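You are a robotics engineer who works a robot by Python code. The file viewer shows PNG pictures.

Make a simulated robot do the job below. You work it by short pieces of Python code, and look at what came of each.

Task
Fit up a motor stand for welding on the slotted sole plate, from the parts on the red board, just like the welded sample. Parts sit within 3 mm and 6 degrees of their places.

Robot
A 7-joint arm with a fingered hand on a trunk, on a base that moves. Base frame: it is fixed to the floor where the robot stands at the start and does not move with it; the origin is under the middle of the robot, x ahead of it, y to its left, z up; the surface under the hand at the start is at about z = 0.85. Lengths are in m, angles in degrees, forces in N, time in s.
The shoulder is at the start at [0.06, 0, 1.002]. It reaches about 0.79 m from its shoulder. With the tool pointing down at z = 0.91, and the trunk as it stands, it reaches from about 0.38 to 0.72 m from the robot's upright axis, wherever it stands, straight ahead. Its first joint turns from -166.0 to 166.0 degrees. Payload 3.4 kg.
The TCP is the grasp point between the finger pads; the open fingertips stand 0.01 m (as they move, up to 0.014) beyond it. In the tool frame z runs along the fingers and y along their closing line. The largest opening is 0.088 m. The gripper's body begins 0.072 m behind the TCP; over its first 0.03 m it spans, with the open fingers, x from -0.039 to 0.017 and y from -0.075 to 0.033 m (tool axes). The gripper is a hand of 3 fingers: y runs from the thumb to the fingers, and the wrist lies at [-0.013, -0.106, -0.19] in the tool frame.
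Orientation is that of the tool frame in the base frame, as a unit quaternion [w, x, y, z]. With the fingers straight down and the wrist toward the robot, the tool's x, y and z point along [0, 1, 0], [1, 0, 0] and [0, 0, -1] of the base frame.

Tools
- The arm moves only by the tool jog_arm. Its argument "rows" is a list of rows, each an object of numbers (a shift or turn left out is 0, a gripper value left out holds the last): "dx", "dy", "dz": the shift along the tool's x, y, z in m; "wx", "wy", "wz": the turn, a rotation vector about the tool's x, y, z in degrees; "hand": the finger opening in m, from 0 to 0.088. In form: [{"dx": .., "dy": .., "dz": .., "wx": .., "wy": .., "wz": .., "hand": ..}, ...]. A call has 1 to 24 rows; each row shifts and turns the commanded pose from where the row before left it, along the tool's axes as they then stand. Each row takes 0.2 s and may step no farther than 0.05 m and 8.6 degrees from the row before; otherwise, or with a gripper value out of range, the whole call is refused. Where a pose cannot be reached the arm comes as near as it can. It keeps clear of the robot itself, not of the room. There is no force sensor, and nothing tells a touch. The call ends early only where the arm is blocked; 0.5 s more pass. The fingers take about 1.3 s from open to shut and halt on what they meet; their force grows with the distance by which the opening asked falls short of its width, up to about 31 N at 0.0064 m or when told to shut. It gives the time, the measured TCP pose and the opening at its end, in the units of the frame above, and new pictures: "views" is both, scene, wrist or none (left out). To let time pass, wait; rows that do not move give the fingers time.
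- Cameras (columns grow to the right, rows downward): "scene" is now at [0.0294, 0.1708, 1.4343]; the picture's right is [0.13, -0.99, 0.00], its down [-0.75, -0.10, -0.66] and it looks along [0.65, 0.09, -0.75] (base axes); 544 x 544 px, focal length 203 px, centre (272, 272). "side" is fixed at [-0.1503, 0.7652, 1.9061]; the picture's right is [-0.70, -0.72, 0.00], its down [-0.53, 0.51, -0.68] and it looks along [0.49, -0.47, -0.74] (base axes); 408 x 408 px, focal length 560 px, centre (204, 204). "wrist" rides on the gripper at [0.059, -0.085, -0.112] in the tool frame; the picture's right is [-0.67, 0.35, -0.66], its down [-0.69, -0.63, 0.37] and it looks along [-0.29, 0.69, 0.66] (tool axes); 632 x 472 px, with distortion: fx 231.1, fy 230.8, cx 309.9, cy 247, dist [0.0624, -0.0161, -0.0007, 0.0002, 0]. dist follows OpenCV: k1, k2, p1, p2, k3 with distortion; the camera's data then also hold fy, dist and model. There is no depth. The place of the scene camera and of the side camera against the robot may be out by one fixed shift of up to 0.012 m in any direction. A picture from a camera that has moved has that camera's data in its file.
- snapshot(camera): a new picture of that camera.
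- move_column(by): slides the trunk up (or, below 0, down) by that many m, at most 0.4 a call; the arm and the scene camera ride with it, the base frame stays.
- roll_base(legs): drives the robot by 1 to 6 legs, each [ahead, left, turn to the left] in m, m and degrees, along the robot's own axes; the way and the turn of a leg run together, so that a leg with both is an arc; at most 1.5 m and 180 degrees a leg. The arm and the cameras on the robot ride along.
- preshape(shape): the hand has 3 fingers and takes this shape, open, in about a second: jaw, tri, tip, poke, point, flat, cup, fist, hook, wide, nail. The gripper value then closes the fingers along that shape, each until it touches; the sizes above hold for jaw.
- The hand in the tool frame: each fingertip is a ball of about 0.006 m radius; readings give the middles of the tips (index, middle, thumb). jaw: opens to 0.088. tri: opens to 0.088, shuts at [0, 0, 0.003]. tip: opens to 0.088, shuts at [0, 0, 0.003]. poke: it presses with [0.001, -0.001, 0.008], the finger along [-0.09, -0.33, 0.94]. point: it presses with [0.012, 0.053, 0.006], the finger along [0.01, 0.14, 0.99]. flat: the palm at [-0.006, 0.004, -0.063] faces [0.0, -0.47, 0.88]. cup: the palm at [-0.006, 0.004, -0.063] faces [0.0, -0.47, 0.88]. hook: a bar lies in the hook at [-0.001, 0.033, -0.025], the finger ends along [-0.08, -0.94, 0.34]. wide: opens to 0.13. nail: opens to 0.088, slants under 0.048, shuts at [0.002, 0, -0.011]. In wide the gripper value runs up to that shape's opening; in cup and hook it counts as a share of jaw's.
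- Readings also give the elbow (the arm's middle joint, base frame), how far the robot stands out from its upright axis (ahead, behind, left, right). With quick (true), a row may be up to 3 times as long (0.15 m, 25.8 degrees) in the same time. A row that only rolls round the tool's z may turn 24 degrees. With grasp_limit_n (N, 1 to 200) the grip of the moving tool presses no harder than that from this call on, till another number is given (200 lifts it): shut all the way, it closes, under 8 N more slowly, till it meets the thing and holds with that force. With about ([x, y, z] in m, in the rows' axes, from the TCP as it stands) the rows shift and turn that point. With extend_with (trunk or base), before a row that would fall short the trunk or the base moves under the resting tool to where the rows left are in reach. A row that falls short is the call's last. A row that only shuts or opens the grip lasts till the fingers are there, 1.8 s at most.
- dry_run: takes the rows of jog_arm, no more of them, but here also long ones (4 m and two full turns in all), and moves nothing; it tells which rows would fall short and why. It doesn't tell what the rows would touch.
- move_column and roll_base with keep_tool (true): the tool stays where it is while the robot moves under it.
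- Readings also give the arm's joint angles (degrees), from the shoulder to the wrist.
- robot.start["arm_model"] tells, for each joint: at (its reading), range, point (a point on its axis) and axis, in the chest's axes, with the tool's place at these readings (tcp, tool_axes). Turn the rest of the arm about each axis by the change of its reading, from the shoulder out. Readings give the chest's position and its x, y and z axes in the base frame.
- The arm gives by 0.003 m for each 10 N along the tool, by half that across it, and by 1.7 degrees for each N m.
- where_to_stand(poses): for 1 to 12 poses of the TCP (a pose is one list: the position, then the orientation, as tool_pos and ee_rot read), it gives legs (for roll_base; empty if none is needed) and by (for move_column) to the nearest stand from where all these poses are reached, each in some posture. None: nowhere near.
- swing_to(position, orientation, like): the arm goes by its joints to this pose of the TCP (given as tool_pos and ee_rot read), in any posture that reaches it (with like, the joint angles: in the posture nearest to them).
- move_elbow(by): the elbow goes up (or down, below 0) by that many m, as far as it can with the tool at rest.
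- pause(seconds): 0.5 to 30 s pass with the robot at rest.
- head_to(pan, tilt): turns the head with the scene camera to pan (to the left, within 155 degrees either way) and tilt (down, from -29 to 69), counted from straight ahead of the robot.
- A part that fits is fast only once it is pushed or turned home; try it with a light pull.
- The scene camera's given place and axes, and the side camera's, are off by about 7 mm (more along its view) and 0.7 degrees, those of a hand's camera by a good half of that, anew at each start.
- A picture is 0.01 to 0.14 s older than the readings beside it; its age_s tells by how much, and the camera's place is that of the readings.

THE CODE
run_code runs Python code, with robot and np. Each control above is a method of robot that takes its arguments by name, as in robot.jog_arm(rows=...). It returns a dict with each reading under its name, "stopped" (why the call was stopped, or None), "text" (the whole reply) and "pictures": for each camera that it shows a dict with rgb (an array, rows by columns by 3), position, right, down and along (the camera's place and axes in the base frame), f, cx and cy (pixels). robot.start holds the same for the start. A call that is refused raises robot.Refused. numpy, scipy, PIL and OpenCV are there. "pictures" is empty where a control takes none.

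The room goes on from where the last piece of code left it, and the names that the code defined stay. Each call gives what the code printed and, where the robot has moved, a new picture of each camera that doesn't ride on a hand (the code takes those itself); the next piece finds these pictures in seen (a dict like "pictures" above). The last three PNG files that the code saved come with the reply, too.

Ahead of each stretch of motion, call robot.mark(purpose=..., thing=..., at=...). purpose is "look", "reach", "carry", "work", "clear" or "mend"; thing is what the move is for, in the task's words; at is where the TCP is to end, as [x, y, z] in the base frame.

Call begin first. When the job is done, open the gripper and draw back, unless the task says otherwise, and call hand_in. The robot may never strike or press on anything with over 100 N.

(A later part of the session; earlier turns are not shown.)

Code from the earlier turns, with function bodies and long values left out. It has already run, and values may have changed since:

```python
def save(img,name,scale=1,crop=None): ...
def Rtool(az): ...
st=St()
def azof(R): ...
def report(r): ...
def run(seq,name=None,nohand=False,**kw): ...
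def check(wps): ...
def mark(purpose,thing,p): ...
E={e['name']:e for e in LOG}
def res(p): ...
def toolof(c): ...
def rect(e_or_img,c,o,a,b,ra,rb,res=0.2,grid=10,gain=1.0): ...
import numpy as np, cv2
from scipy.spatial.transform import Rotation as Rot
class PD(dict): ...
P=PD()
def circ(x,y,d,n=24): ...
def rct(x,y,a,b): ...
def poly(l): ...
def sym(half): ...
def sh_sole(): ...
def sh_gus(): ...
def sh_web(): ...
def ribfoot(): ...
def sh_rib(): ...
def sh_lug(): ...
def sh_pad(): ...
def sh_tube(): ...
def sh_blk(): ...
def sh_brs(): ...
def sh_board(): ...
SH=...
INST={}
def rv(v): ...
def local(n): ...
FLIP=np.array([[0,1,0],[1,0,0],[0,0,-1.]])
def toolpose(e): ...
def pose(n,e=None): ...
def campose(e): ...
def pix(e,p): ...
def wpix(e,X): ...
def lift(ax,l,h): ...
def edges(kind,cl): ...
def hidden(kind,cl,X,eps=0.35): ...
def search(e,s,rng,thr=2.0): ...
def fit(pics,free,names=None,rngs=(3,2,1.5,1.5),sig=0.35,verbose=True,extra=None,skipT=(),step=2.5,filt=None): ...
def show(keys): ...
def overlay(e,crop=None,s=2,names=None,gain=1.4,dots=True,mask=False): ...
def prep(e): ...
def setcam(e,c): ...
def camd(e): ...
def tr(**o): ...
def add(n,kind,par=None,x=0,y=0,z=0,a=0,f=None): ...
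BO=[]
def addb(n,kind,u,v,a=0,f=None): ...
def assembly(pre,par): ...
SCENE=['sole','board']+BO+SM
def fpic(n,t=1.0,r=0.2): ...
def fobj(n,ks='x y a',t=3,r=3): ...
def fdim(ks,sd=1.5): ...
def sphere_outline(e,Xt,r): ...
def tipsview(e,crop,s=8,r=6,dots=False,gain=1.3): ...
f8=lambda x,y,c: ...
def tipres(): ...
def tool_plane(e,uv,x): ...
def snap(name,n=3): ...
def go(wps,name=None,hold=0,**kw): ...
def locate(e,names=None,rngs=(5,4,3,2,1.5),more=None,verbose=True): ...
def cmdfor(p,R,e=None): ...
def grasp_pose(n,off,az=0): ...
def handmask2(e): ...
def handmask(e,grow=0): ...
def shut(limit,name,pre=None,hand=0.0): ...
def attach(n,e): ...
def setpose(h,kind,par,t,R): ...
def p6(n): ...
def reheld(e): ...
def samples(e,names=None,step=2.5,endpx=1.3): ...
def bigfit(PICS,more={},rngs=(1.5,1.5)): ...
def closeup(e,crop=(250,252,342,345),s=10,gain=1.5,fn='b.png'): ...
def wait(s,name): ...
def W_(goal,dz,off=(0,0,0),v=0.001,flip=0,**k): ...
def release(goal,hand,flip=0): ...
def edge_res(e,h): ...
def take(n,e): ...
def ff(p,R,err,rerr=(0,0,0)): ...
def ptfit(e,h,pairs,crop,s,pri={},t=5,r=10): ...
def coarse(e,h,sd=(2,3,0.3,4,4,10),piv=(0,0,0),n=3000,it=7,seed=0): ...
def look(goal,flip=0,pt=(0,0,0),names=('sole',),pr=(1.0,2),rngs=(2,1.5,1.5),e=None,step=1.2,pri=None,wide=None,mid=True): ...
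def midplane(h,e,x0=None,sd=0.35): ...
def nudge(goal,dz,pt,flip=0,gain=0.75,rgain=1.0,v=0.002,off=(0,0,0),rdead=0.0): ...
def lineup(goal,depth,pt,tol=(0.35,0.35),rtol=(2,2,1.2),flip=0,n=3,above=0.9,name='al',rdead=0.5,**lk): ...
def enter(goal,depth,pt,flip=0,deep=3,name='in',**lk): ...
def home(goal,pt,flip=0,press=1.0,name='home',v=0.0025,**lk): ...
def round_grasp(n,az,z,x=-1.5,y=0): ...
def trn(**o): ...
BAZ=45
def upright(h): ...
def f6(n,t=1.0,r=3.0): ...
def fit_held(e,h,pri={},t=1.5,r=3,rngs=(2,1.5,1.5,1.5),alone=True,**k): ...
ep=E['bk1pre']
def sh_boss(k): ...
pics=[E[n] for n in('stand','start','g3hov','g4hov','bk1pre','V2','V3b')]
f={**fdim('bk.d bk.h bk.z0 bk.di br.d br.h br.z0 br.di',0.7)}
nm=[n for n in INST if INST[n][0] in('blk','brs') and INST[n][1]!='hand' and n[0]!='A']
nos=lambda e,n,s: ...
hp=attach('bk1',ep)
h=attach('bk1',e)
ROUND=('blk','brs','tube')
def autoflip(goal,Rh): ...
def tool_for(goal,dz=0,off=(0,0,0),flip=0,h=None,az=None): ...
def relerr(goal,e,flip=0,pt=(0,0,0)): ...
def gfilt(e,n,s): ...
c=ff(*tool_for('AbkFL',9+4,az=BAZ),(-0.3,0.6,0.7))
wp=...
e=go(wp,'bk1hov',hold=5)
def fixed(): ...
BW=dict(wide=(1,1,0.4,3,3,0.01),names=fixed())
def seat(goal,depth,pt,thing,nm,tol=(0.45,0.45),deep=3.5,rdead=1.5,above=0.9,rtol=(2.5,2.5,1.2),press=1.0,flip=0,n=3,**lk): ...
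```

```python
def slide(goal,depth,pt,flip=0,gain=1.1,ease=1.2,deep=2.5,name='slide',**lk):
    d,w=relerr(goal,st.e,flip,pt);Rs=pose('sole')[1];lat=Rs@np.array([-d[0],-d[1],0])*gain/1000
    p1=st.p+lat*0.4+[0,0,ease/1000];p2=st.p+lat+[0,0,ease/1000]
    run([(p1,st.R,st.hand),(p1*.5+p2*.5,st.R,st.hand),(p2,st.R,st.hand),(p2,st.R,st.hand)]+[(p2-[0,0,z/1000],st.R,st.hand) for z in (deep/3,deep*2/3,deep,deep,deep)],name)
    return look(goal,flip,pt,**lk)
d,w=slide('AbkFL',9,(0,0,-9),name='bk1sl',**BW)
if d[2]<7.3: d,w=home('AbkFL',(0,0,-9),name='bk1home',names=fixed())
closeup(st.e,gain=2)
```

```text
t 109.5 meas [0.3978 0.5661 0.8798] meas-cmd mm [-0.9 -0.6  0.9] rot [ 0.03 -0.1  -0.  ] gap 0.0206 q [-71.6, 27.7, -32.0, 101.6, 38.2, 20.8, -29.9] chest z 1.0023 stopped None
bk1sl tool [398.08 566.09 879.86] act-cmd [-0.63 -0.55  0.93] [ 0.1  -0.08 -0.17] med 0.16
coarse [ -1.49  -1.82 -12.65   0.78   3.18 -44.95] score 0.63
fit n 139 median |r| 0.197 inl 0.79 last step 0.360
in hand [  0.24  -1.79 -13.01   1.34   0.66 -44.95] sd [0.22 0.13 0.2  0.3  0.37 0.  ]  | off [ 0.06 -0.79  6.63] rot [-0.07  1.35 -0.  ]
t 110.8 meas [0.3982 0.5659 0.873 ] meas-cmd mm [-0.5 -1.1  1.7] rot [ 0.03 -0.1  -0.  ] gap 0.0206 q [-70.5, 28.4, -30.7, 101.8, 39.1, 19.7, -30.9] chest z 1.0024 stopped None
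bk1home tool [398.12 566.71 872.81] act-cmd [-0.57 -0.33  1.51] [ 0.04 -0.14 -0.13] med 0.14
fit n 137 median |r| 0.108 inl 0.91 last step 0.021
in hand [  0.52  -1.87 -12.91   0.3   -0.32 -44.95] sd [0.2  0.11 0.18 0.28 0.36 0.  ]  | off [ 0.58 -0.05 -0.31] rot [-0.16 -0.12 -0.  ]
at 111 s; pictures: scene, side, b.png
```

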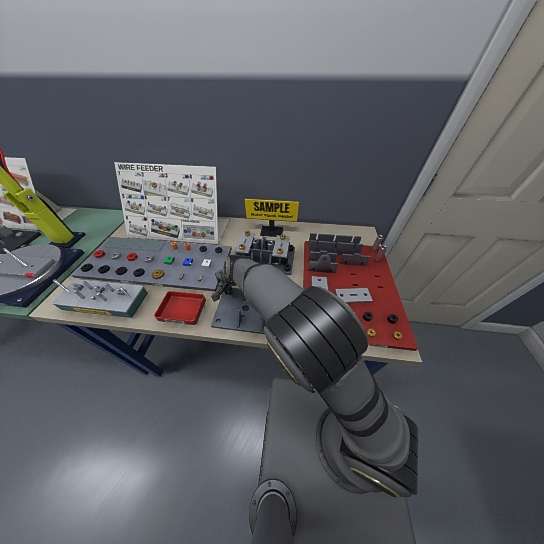

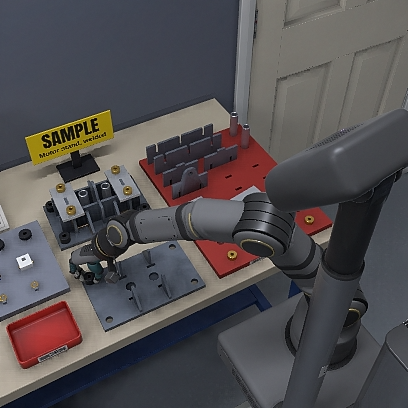

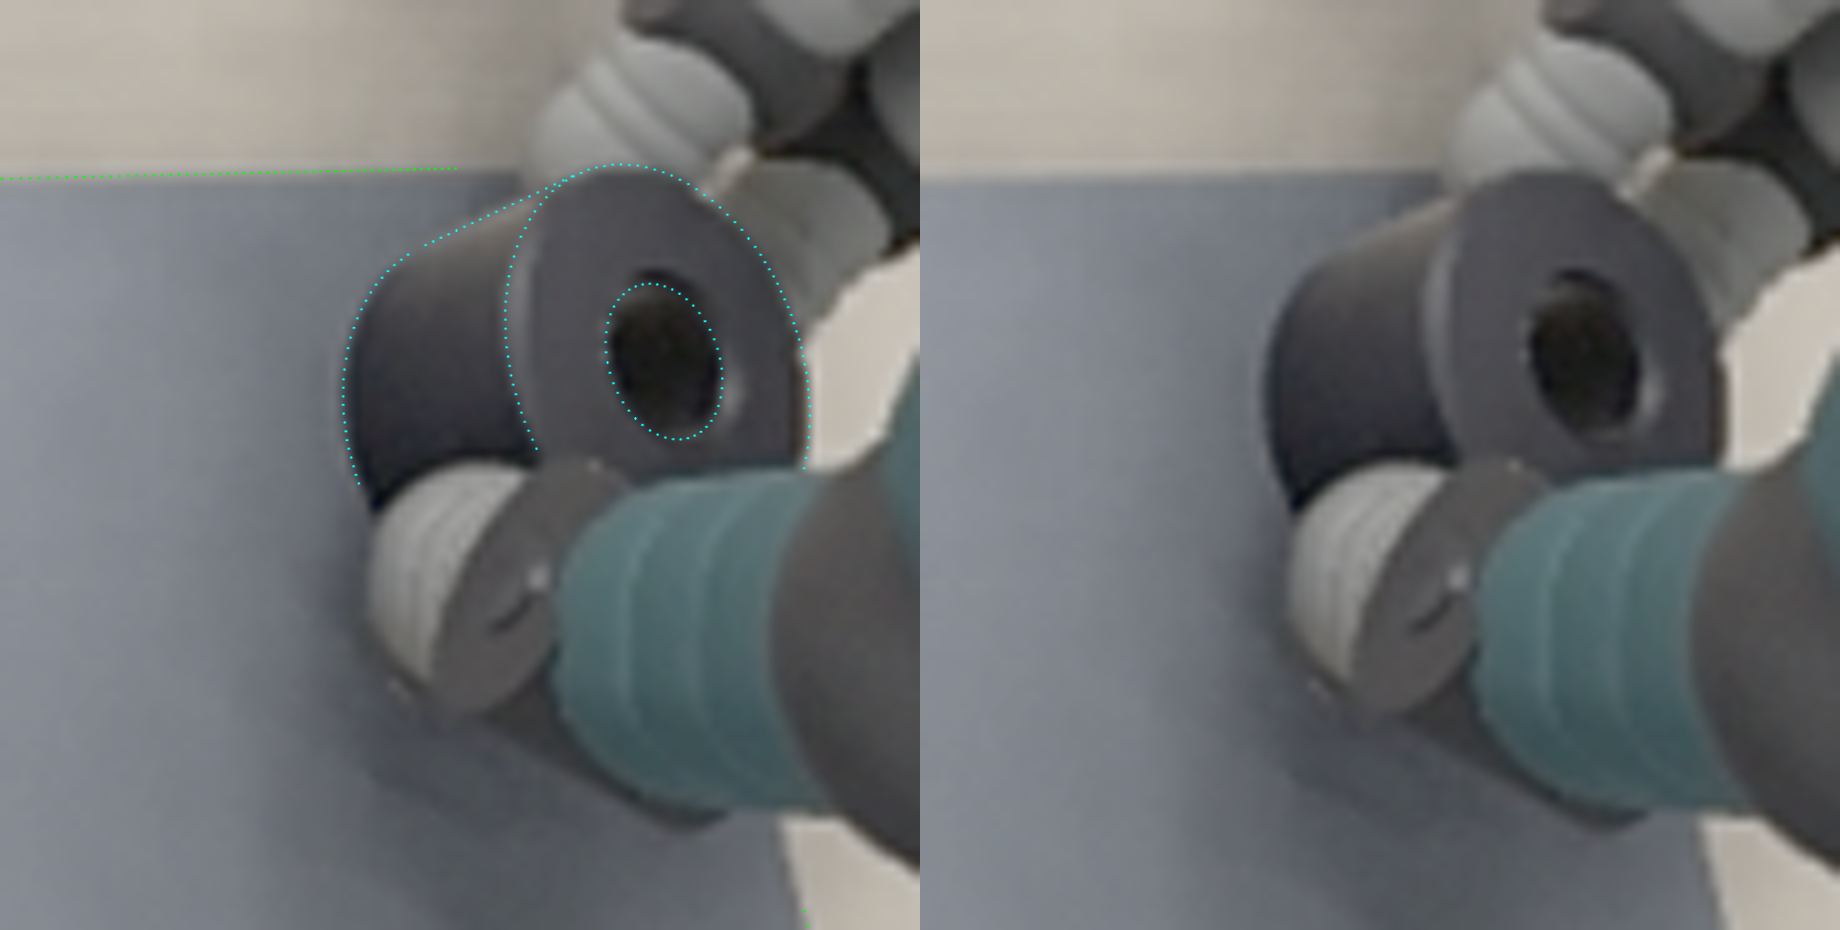

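```python
P['bk.sh']=8
def seat(goal,depth,pt,thing,nm,tol=(1.1,1.1),deep=3.0,rdead=1.5,above=1.0,rtol=(2.5,2.5,1.2),press=1.0,flip=0,n=2,slides=2,**lk):
    d,w=relerr(goal,st.e,flip,pt)
    for i in range(n):
        if (np.abs(d[:2])<tol).all() and (np.abs(w)<rtol).all() and d[2]<depth+3.2: break
        go([nudge(goal,depth+above,pt,flip,rdead=rdead)],nm+'al',hold=4);d,w=look(goal,flip,pt,**lk)
    if np.abs(d[:2]).max()>1.6 or (np.abs(w)>np.array(rtol)*1.5).any(): print('NOT LINED UP');return False
    mark('work',thing,tool_for(goal,flip=flip)[0]/1000)
    d,w=enter(goal,depth,pt,flip,name=nm+'in',deep=deep,**lk)
    for i in range(slides):
        if d[2]<depth-1.3 or np.abs(w).max()>4: break
        d,w=slide(goal,depth,pt,flip,name=nm+'sl',gain=0.9,ease=1.2,deep=2.0 if i==0 else 1.2,**lk)
    if d[2]>depth-1.3: print('NOT ENTERED');return False
    lk=dict(lk);lk.pop('wide',None)
    d,w=home(goal,pt,flip,press=press,name=nm+'home',**lk);print('SEATED' if d[2]<1.2 else 'NOT HOME');return d[2]<1.2
def fetch_round(n,thing,az,z,opening,zlift,ztrans,ffe=(-0.3,-0.4,0.3),limit=8,via=None,x=-1.5,tolz=1.2):
    gp,gR=round_grasp(n,az,z,x);c=ff(gp,gR,ffe)
    wp=[dict(p=[st.p[0],st.p[1],zlift],v=0.025,r=0.025)]+(via or [])+[dict(p=[c['p'][0],c['p'][1],ztrans],R=gR,hand=opening,r=0.025),dict(**c,v=0.015)]
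    check(wp);mark('reach',thing,gp/1000)
    e=go(wp,n+'pre',hold=3);p,R=locate(e,more=fobj(n,'x y',0.3));gp,gR=round_grasp(n,az,z,x);d=gp-p;print('to go',np.round(d,2))
    assert np.abs(d).max()<4.5
    pre=dict(p=st.p+d*0.75/1000) if (np.abs(d[:2]).max()>0.9 or abs(d[2])>tolz) else None
    e=shut(limit,n+'grip',pre);locate(e,[k for k in SCENE if k!=n]);h=take(n,e)
    st.pri={'z':(P[h+'.z']+0.15,0.25)};fit_held(e,h,filt=gfilt,pri={'z':st.pri['z']});print(e['tips']);return e
def carry_round(goal,thing,az,hover,ztrans,nm,ffe=(-0.5,0,0),via=None,pt=(0,0,-8),**lk):
    c=ff(*tool_for(goal,hover,az=az),ffe);c['R']=Rtool(az)
    wp=[dict(p=st.p+[0,0,0.012],v=0.006),dict(p=[st.p[0],st.p[1],ztrans],v=0.025,r=0.025)]+(via or [])+[dict(p=[c['p'][0],c['p'][1],ztrans],R=c['R'],r=0.02),dict(**c,v=0.012)]
    check(wp);mark('carry',thing,tool_for(goal,az=az)[0]/1000)
    e=go(wp,nm+'hov',hold=5);return look(goal,pt=pt,rngs=(2,1.5,1.5,1.5),**lk)
mark('clear','black boss',st.p+[0,0,0.06]);release('AbkFL',0.038)
e=fetch_round('bk2','black boss',BAZ,13.5,0.04,0.94,0.935);closeup(e,gain=2,fn='a.png')
BW=dict(wide=(1.2,1.2,0.4,3,3,0.01),names=fixed())
carry_round('AbkNL','black boss',BAZ,8+4.5,0.945,'bk2',**BW);closeup(st.e,gain=2);save(overlay(st.e,s=2),'c.png')
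```

```text
t 112.4 meas [0.398  0.566  0.8725] meas-cmd mm [-0.7 -1.1  1.2] rot [ 0.03 -0.1  -0.  ] gap 0.0382 q [-70.5, 28.4, -30.7, 101.8, 39.1, 19.6, -30.9] chest z 1.0023 stopped None
15 rows: every row is in reach
t 116.9 meas [0.3484 0.1865 0.8786] meas-cmd mm [ 0.3  0.5 -0.7] rot [ 0.  0. -0.] gap 0.0398 q [-65.8, -32.3, -79.0, 139.2, 1.0, 28.3, -62.9] chest z 1.0024 stopped None
fit n 2159 median |r| 0.177 inl 0.83 last step 0.052
bk2pre tool [348.27 186.31 879.  ] act-cmd [ 0.2   0.25 -0.29] [-0.01 -0.06 -0.03] act-read [-0.31 -0.37  0.51 -0.02 -0.04 -0.07]
to go [-0.45 -0.71  0.59]
t 118.7 meas [0.3476 0.1847 0.8782] meas-cmd mm [-0.4 -1.4 -1.1] rot [ 0.  0. -0.] gap 0.021 q [-65.7, -32.4, -79.0, 139.3, 0.9, 28.3, -63.0] chest z 1.0024 stopped None
fit n 2087 median |r| 0.175 inl 0.83 last step 0.041
bk2grip tool [347.72 185.89 878.67] act-cmd [-0.35 -0.17 -0.62] [-0.01 -0.06 -0.01] act-read [-0.96  1.02  0.77  0.08 -0.04  0.03]
in hand [ -0.15  -1.76 -12.58   0.04   0.03 -45.02]
fit n 140 median |r| 0.094 inl 0.95 last step 0.005
bk2@bk2grip [  0.49  -2.05 -12.32  -0.5    0.83 -45.02] [0.2  0.11 0.18 0.25 0.33 0.  ]
[[ 0.0049  0.0144  0.0033]
 [-0.0106  0.0157  0.0021]
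 [ 0.0002 -0.0165  0.0014]]
18 rows: every row is in reach
t 124.1 meas [0.2858 0.5686 0.8846] meas-cmd mm [-0.1  0.3 -0.5] rot [-0.14 -0.08  0.25] gap 0.0198 q [-54.6, 10.9, 4.1, 119.7, -33.6, 15.6, 42.8] chest z 1.0012 stopped None
bk2hov tool [285.92 569.12 884.4 ] act-cmd [ 0.06  0.75 -0.66] [-0.13 -0.05 -0.06] med 0.14
coarse [  0.05  -0.   -12.27   7.37   1.61 -44.96] score 0.46
fit n 133 median |r| 0.149 inl 0.83 last step 0.623
in hand [ -0.09  -2.19 -12.28  -0.67   0.69 -44.96] sd [0.22 0.13 0.19 0.29 0.38 0.  ]  | off [ 0.21 -0.15 11.9 ] rot [-1.09 -0.05  0.  ]
at 124 s; pictures: scene, side, a.png, b.png, c.png
```

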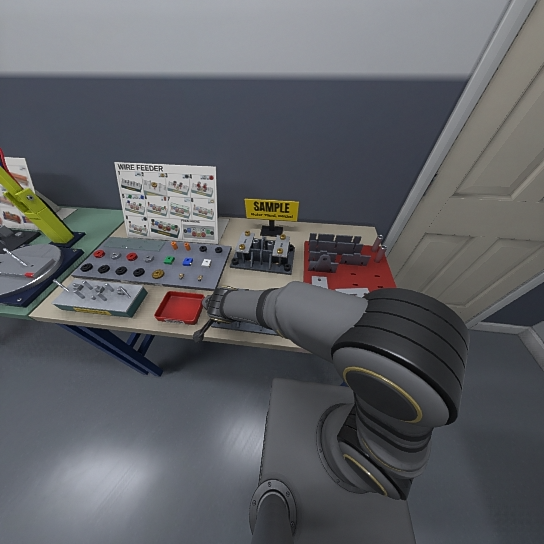

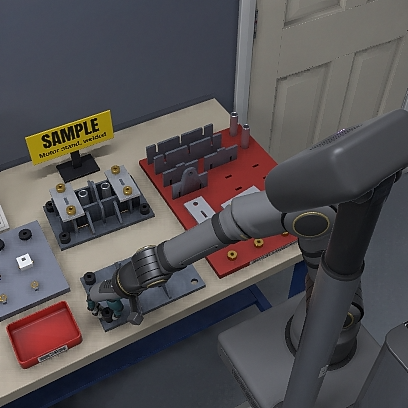

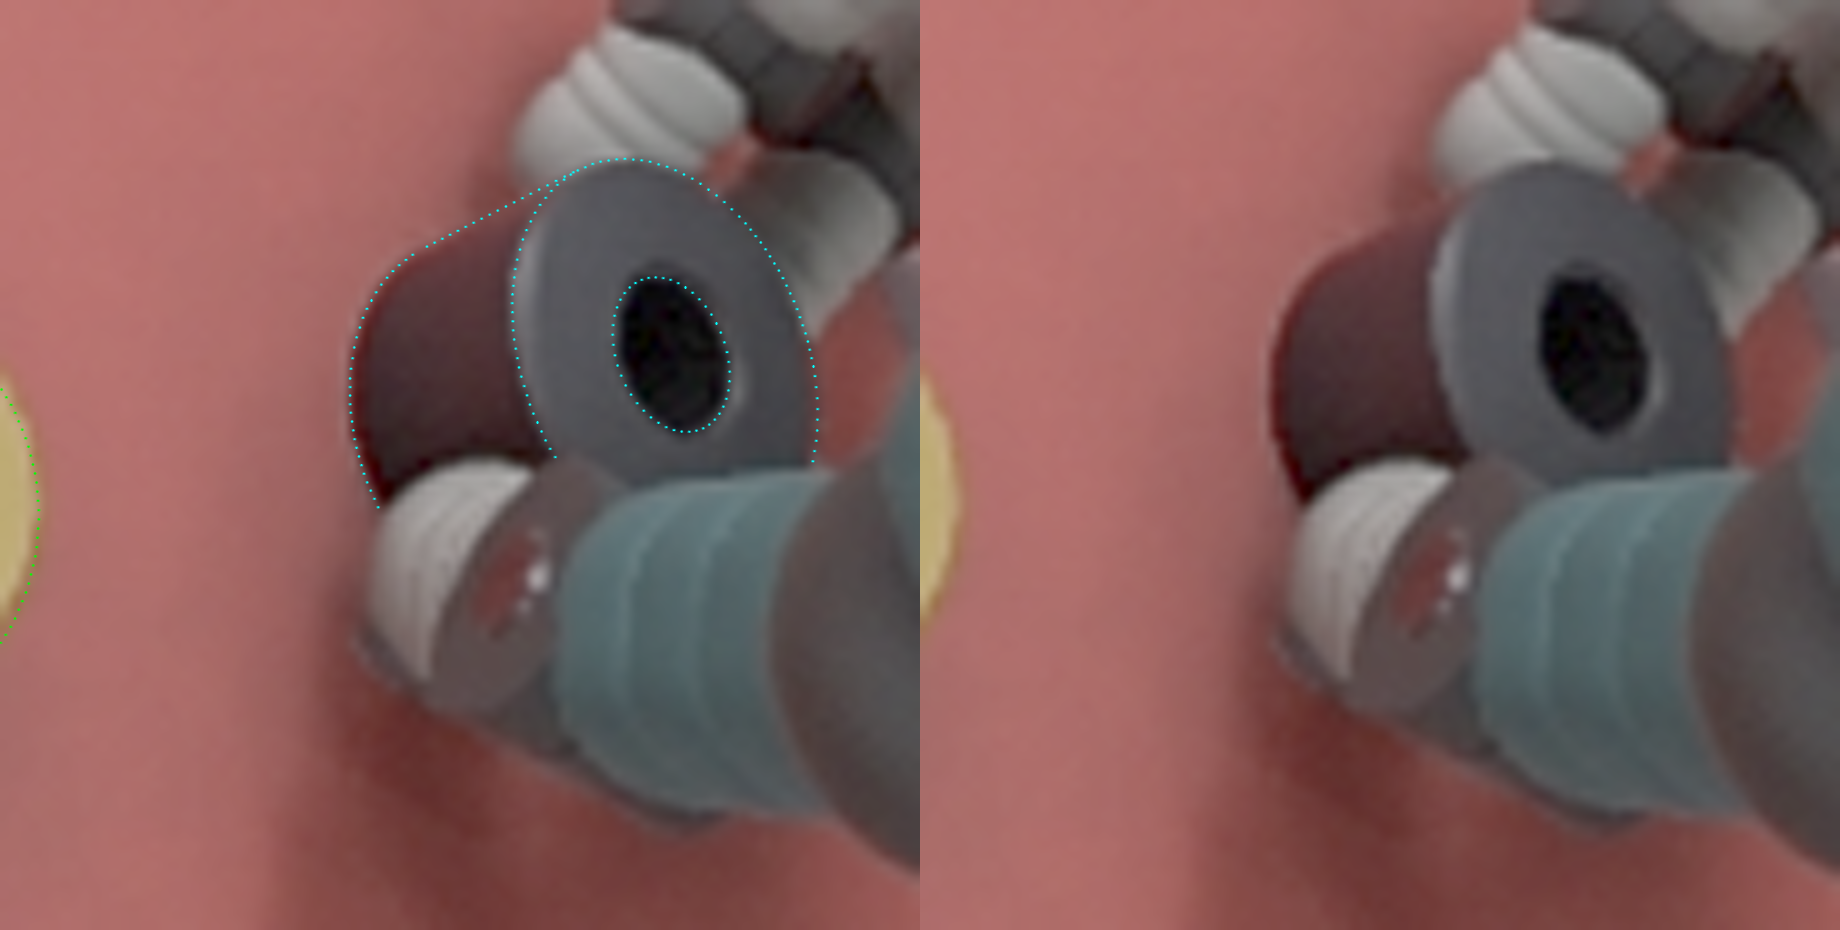

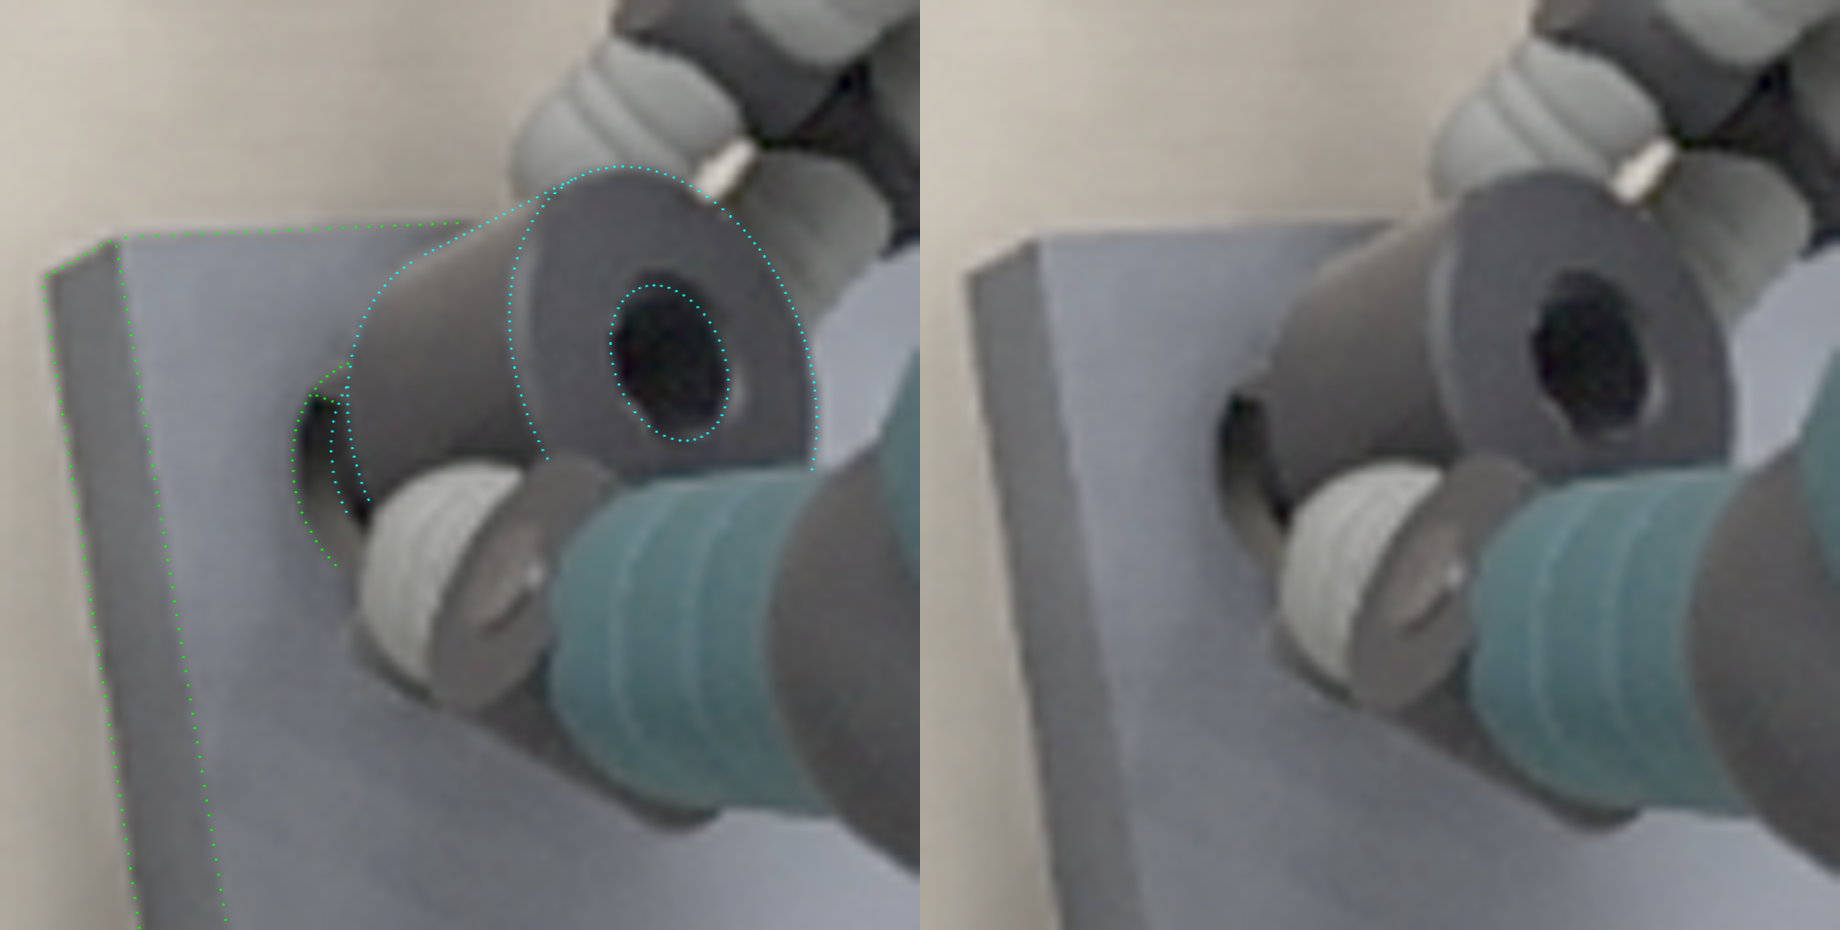

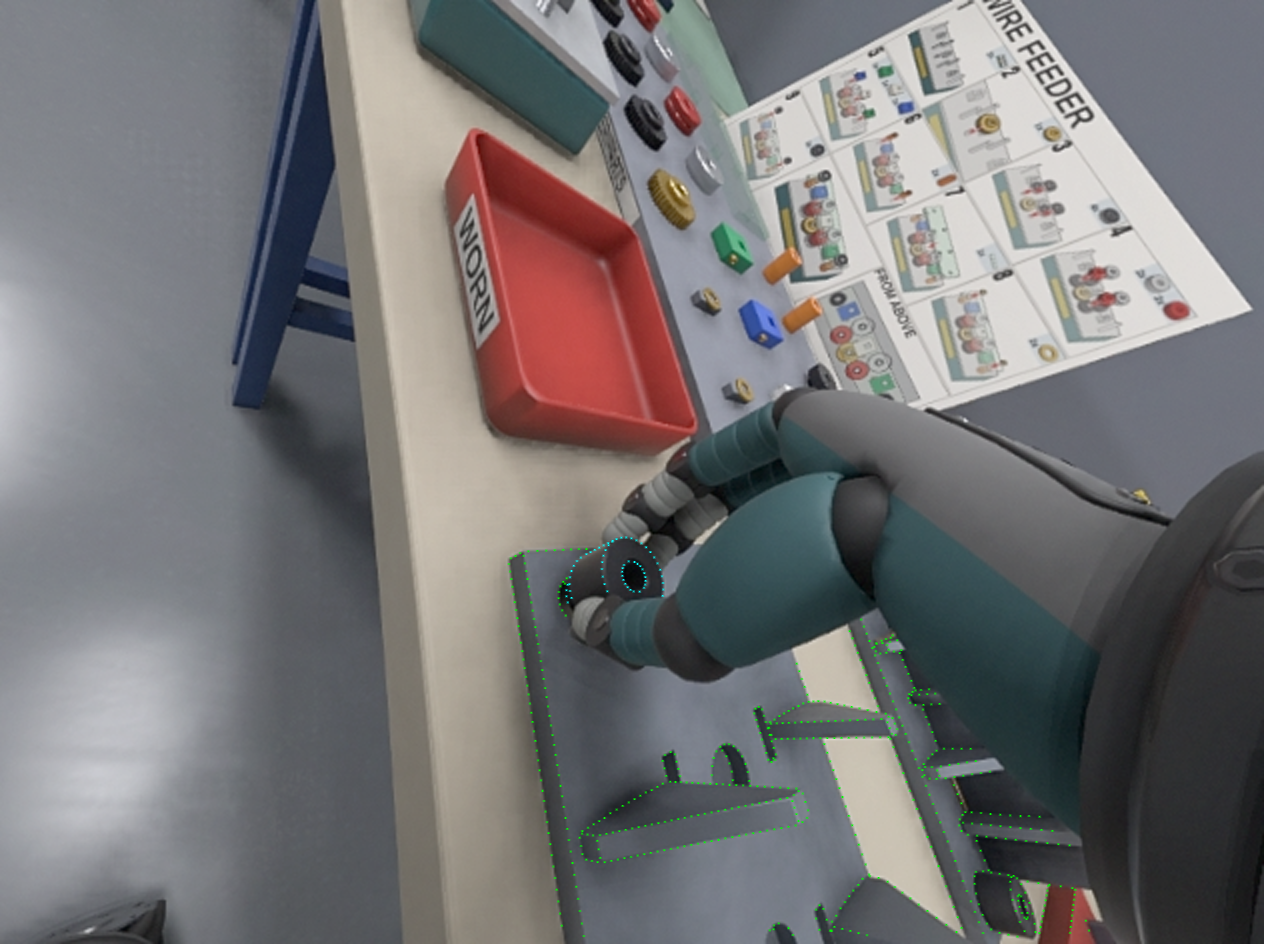

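```python
def enter(goal,depth,pt,flip=0,deep=3,name='in',**lk):
    a=nudge(goal,depth+0.3,pt,flip,gain=0.7,rgain=0,v=0.0013)
    go([a,dict(p=a['p']-[0,0,deep/1000],v=0.001)],name,hold=2);return look(goal,flip,pt,**lk)
def seat(goal,depth,pt,thing,nm,tol=(1.1,1.1),deep=3.3,rdead=1.5,above=1.2,rtol=(2.5,2.5,1.2),press=1.0,flip=0,n=2,slides=2,**lk):
    d,w=relerr(goal,st.e,flip,pt)
    for i in range(n):
        if (np.abs(d[:2])<tol).all() and (np.abs(w)<rtol).all() and d[2]<depth+5.5: break
        go([nudge(goal,depth+above,pt,flip,rdead=rdead)],nm+'al',hold=4);d,w=look(goal,flip,pt,**lk)
    if np.abs(d[:2]).max()>1.6 or (np.abs(w)>np.array(rtol)*1.5).any(): print('NOT LINED UP');return False
    mark('work',thing,tool_for(goal,flip=flip)[0]/1000)
    d,w=enter(goal,depth,pt,flip,name=nm+'in',deep=deep,**lk)
    for i in range(slides):
        if d[2]<depth-1.0 or np.abs(w).max()>4: break
        d,w=slide(goal,depth,pt,flip,name=nm+'sl',gain=0.9,ease=1.2,deep=2.2 if i==0 else 1.2,**lk)
    if d[2]>depth-1.0: print('NOT ENTERED');return False
    lk=dict(lk);lk.pop('wide',None)
    d,w=home(goal,pt,flip,press=press,name=nm+'home',**lk);print('SEATED' if d[2]<1.2 else 'NOT HOME');return d[2]<1.2
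BW=dict(names=fixed(),rngs=(2,1.5,1.5,1.5))
ok=seat('AbkNL',8,(0,0,-8),'black boss','bk2',**BW);closeup(st.e,gain=2,fn='a.png')
if ok:
    mark('clear','black boss',st.p+[0,0,0.06]);release('AbkNL',0.038)
    fetch_round('bk3','black boss',BAZ,13.5,0.04,0.94,0.93)
    carry_round('AbkFR','black boss',BAZ,8+4.5,0.92,'bk3',names=fixed());closeup(st.e,gain=2)
```

```text
t 125.9 meas [0.2853 0.5707 0.8773] meas-cmd mm [-0.4  2.2 -0.9] rot [-0.14 -0.08 -0.  ] gap 0.0198 q [-56.1, 12.0, 2.8, 119.8, -36.0, 14.6, 45.5] chest z 1.0012 stopped None
bk2in tool [285.77 570.27 877.66] act-cmd [ 0.05  1.81 -0.5 ] [-0.13 -0.04 -0.07] med 0.14
fit n 141 median |r| 0.117 inl 0.88 last step 0.020
in hand [ -0.19  -2.58 -12.39  -2.5    1.33 -44.96] sd [0.2  0.12 0.18 0.29 0.36 0.  ]  | off [0.37 0.43 5.06] rot [-2.82 -0.91 -0.  ]
t 126.9 meas [0.2866 0.5683 0.8731] meas-cmd mm [1.  0.1 1. ] rot [ 0.  0. -0.] gap 0.0198 q [-56.8, 12.4, 1.8, 120.4, -37.5, 13.6, 47.1] chest z 1.0012 stopped None
bk2home tool [286.04 569.   872.93] act-cmd [0.51 0.74 0.82] [-0.1  -0.02 -0.07] med 0.14
fit n 139 median |r| 0.102 inl 0.88 last step 0.026
in hand [ -0.    -2.13 -12.52  -0.32   0.52 -44.96] sd [0.2  0.11 0.18 0.28 0.36 0.  ]  | off [ 0.33 -0.09  0.18] rot [-0.69  0.11  0.  ]
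SEATED
t 128.4 meas [0.2865 0.5679 0.8727] meas-cmd mm [ 1.  -0.4  0.6] rot [-0.03 -0.11 -0.  ] gap 0.0362 q [-56.9, 12.4, 1.7, 120.4, -37.5, 13.6, 47.1] chest z 1.0012 stopped None
16 rows: every row is in reach
t 133.0 meas [0.3474 0.1145 0.8803] meas-cmd mm [-1.   1.5  1. ] rot [ 0.  0. -0.] gap 0.0388 q [-64.5, -36.6, -88.8, 131.8, -2.4, 36.8, -71.6] chest z 1.0003 stopped None
fit n 2077 median |r| 0.179 inl 0.83 last step 0.013
bk3pre tool [347.9  114.24 878.54] act-cmd [-0.47  1.21 -0.75] [-0.01 -0.07 -0.  ] act-read [-0.47 -0.2  -1.1  -0.02  0.06  0.01]
to go [-0.17 -1.67  1.05]
t 135.2 meas [0.3482 0.1118 0.8807] meas-cmd mm [-0.   0.1  0.6] rot [-0.03 -0.11 -0.  ] gap 0.0172 q [-64.2, -36.7, -88.6, 131.5, -2.3, 37.2, -71.7] chest z 1.0003 stopped None
fit n 1993 median |r| 0.186 inl 0.83 last step 0.017
bk3grip tool [347.67 113.12 880.02] act-cmd [-0.58  1.34 -0.06] [-0.   -0.07 -0.02] act-read [-0.97  0.77 -1.26  0.07 -0.03  0.02]
in hand [ -0.35  -1.92 -13.93   0.05   0.05 -45.01]
fit n 134 median |r| 0.116 inl 0.94 last step 0.047
bk3@bk3grip [  0.4   -2.29 -13.92  -0.41   0.26 -45.01] [0.2  0.11 0.19 0.25 0.35 0.  ]
[[ 0.0053  0.0152  0.0043]
 [-0.0088  0.0154  0.0042]
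 [ 0.0005 -0.0158  0.0026]]
12 rows: every row is in reach
t 138.7 meas [0.3931 0.3632 0.8877] meas-cmd mm [-1.5  0.4  1. ] rot [-0.03 -0.11 -0.  ] gap 0.0167 q [-124.6, -9.6, -105.3, 129.5, 27.7, 16.7, -53.4] chest z 1.0008 stopped None
bk3hov tool [393.67 363.57 886.92] act-cmd [-0.92  0.72  0.26] [-0.1  -0.07 -0.04] med 0.15
fit n 138 median |r| 0.155 inl 0.83 last step 0.009
in hand [ -0.32  -1.83 -13.96   0.85   1.48 -45.01] sd [0.22 0.12 0.2  0.28 0.37 0.  ]  | off [-1.44  0.3  12.74] rot [-0.57  1.57  0.  ]
at 139 s; pictures: scene, side, a.png, b.png
```

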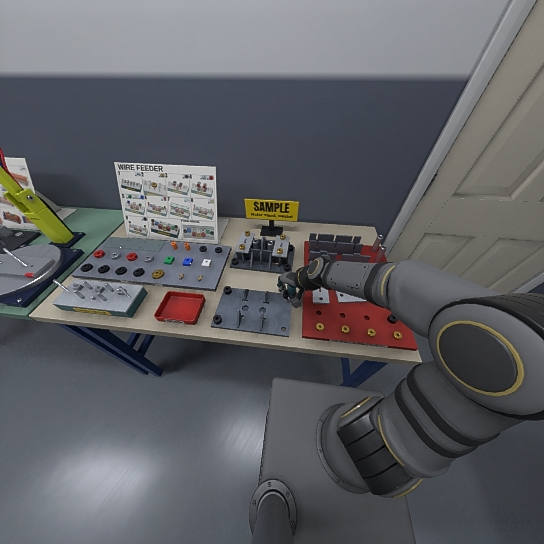

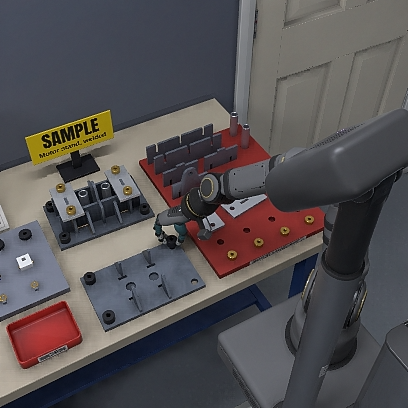

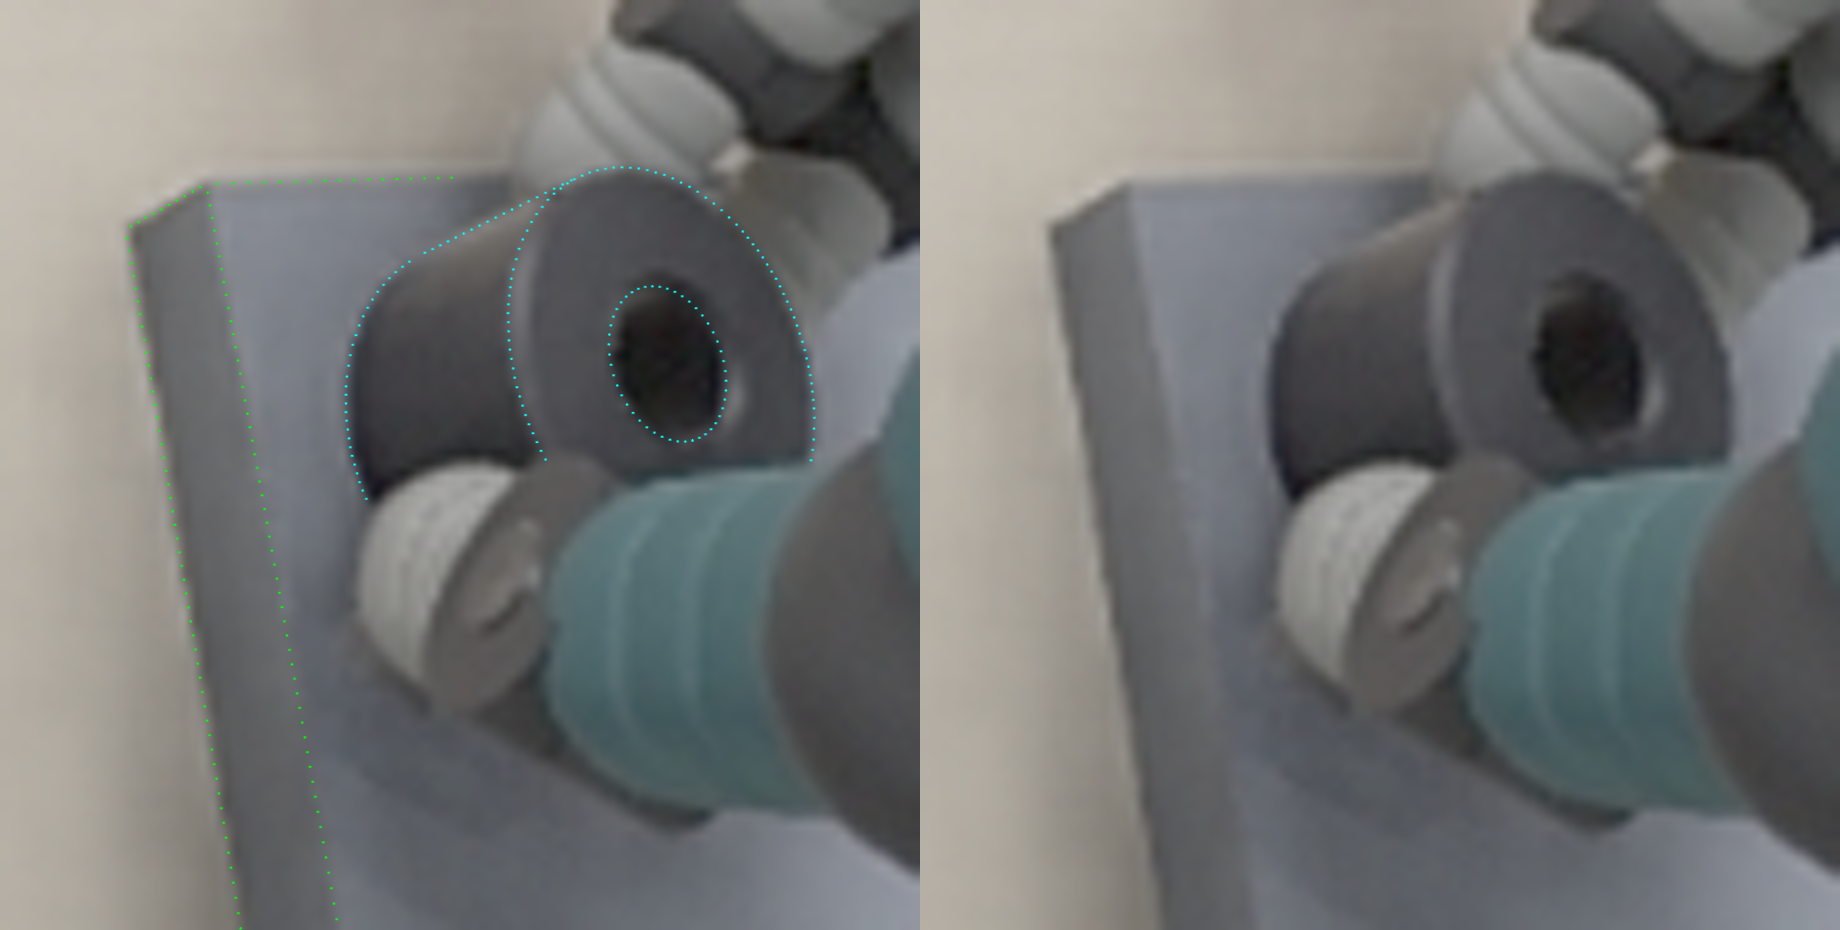

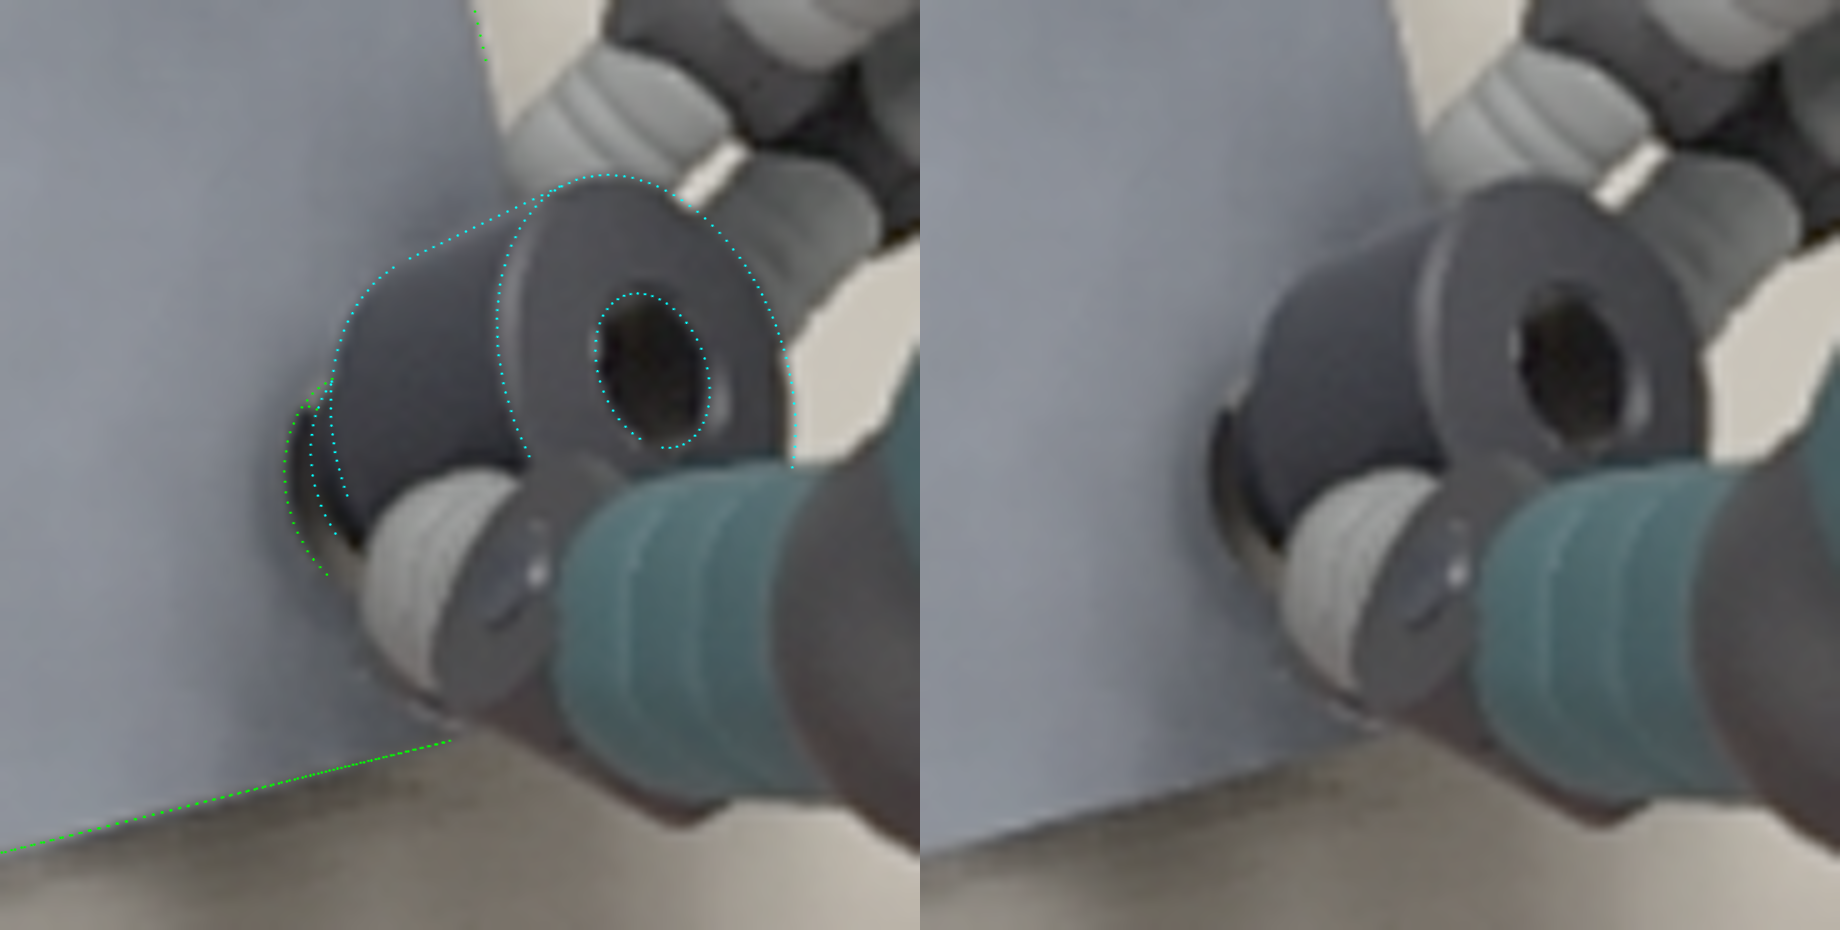

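```python
BW=dict(names=fixed(),rngs=(2,1.5,1.5,1.5))
ok=seat('AbkFR',8,(0,0,-8),'black boss','bk3',tol=(1.5,1.5),**BW);closeup(st.e,gain=2,fn='a.png')
for az in(45,75):
    check([dict(p=st.p+[0,0,0.04]),dict(p=(0.349,0.04,0.915),az=50),dict(p=(0.349,0.04,0.88)),dict(p=(0.349,0.04,0.92)),dict(p=(0.283,0.364,0.92),az=az),dict(p=(0.283,0.364,0.872))])
```

```text
t 140.7 meas [0.3956 0.363  0.8783] meas-cmd mm [ 0.   0.3 -0.6] rot [-0.08  0.14  0.1 ] gap 0.0167 q [-129.7, -11.6, -110.0, 129.3, 24.6, 15.1, -51.3] chest z 1.0008 stopped None
bk3in tool [395.5  364.11 879.8 ] act-cmd [-0.09  1.48  0.88] [-0.14 -0.   -0.03] med 0.17
fit n 137 median |r| 0.186 inl 0.88 last step 0.046
in hand [ -0.76  -2.17 -13.87  -0.03   1.88 -45.01] sd [0.22 0.12 0.2  0.28 0.36 0.  ]  | off [0.35 0.17 5.71] rot [-1.51  1.28  0.  ]
t 141.7 meas [0.3964 0.3625 0.8722] meas-cmd mm [ 1. -0. -0.] rot [-0.03 -0.11  0.1 ] gap 0.0168 q [-131.5, -13.1, -111.9, 129.7, 23.2, 13.6, -51.0] chest z 1.0021 stopped None
bk3home tool [395.46 363.22 873.46] act-cmd [0.04 0.68 1.24] [-0.13 -0.09  0.02] med 0.16
fit n 143 median |r| 0.116 inl 0.91 last step 0.032
in hand [ -0.21  -2.03 -13.63  -0.5    0.09 -45.01] sd [0.19 0.11 0.18 0.25 0.35 0.  ]  | off [ 0.86 -0.09 -0.4 ] rot [-0.53 -0.39  0.  ]
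SEATED
19 rows: would fall short: row 16, 17, 18, 19 (row 16: joint 4 at its end (1 is at the shoulder); short by 0.032 m and 1.0 degrees; the last pose is in reach with the trunk moved by -0.1 m; with extend_with the robot looks for a place from which the rows are in reach)
19 rows: every row is in reach
at 142 s; pictures: scene, side, a.png
```

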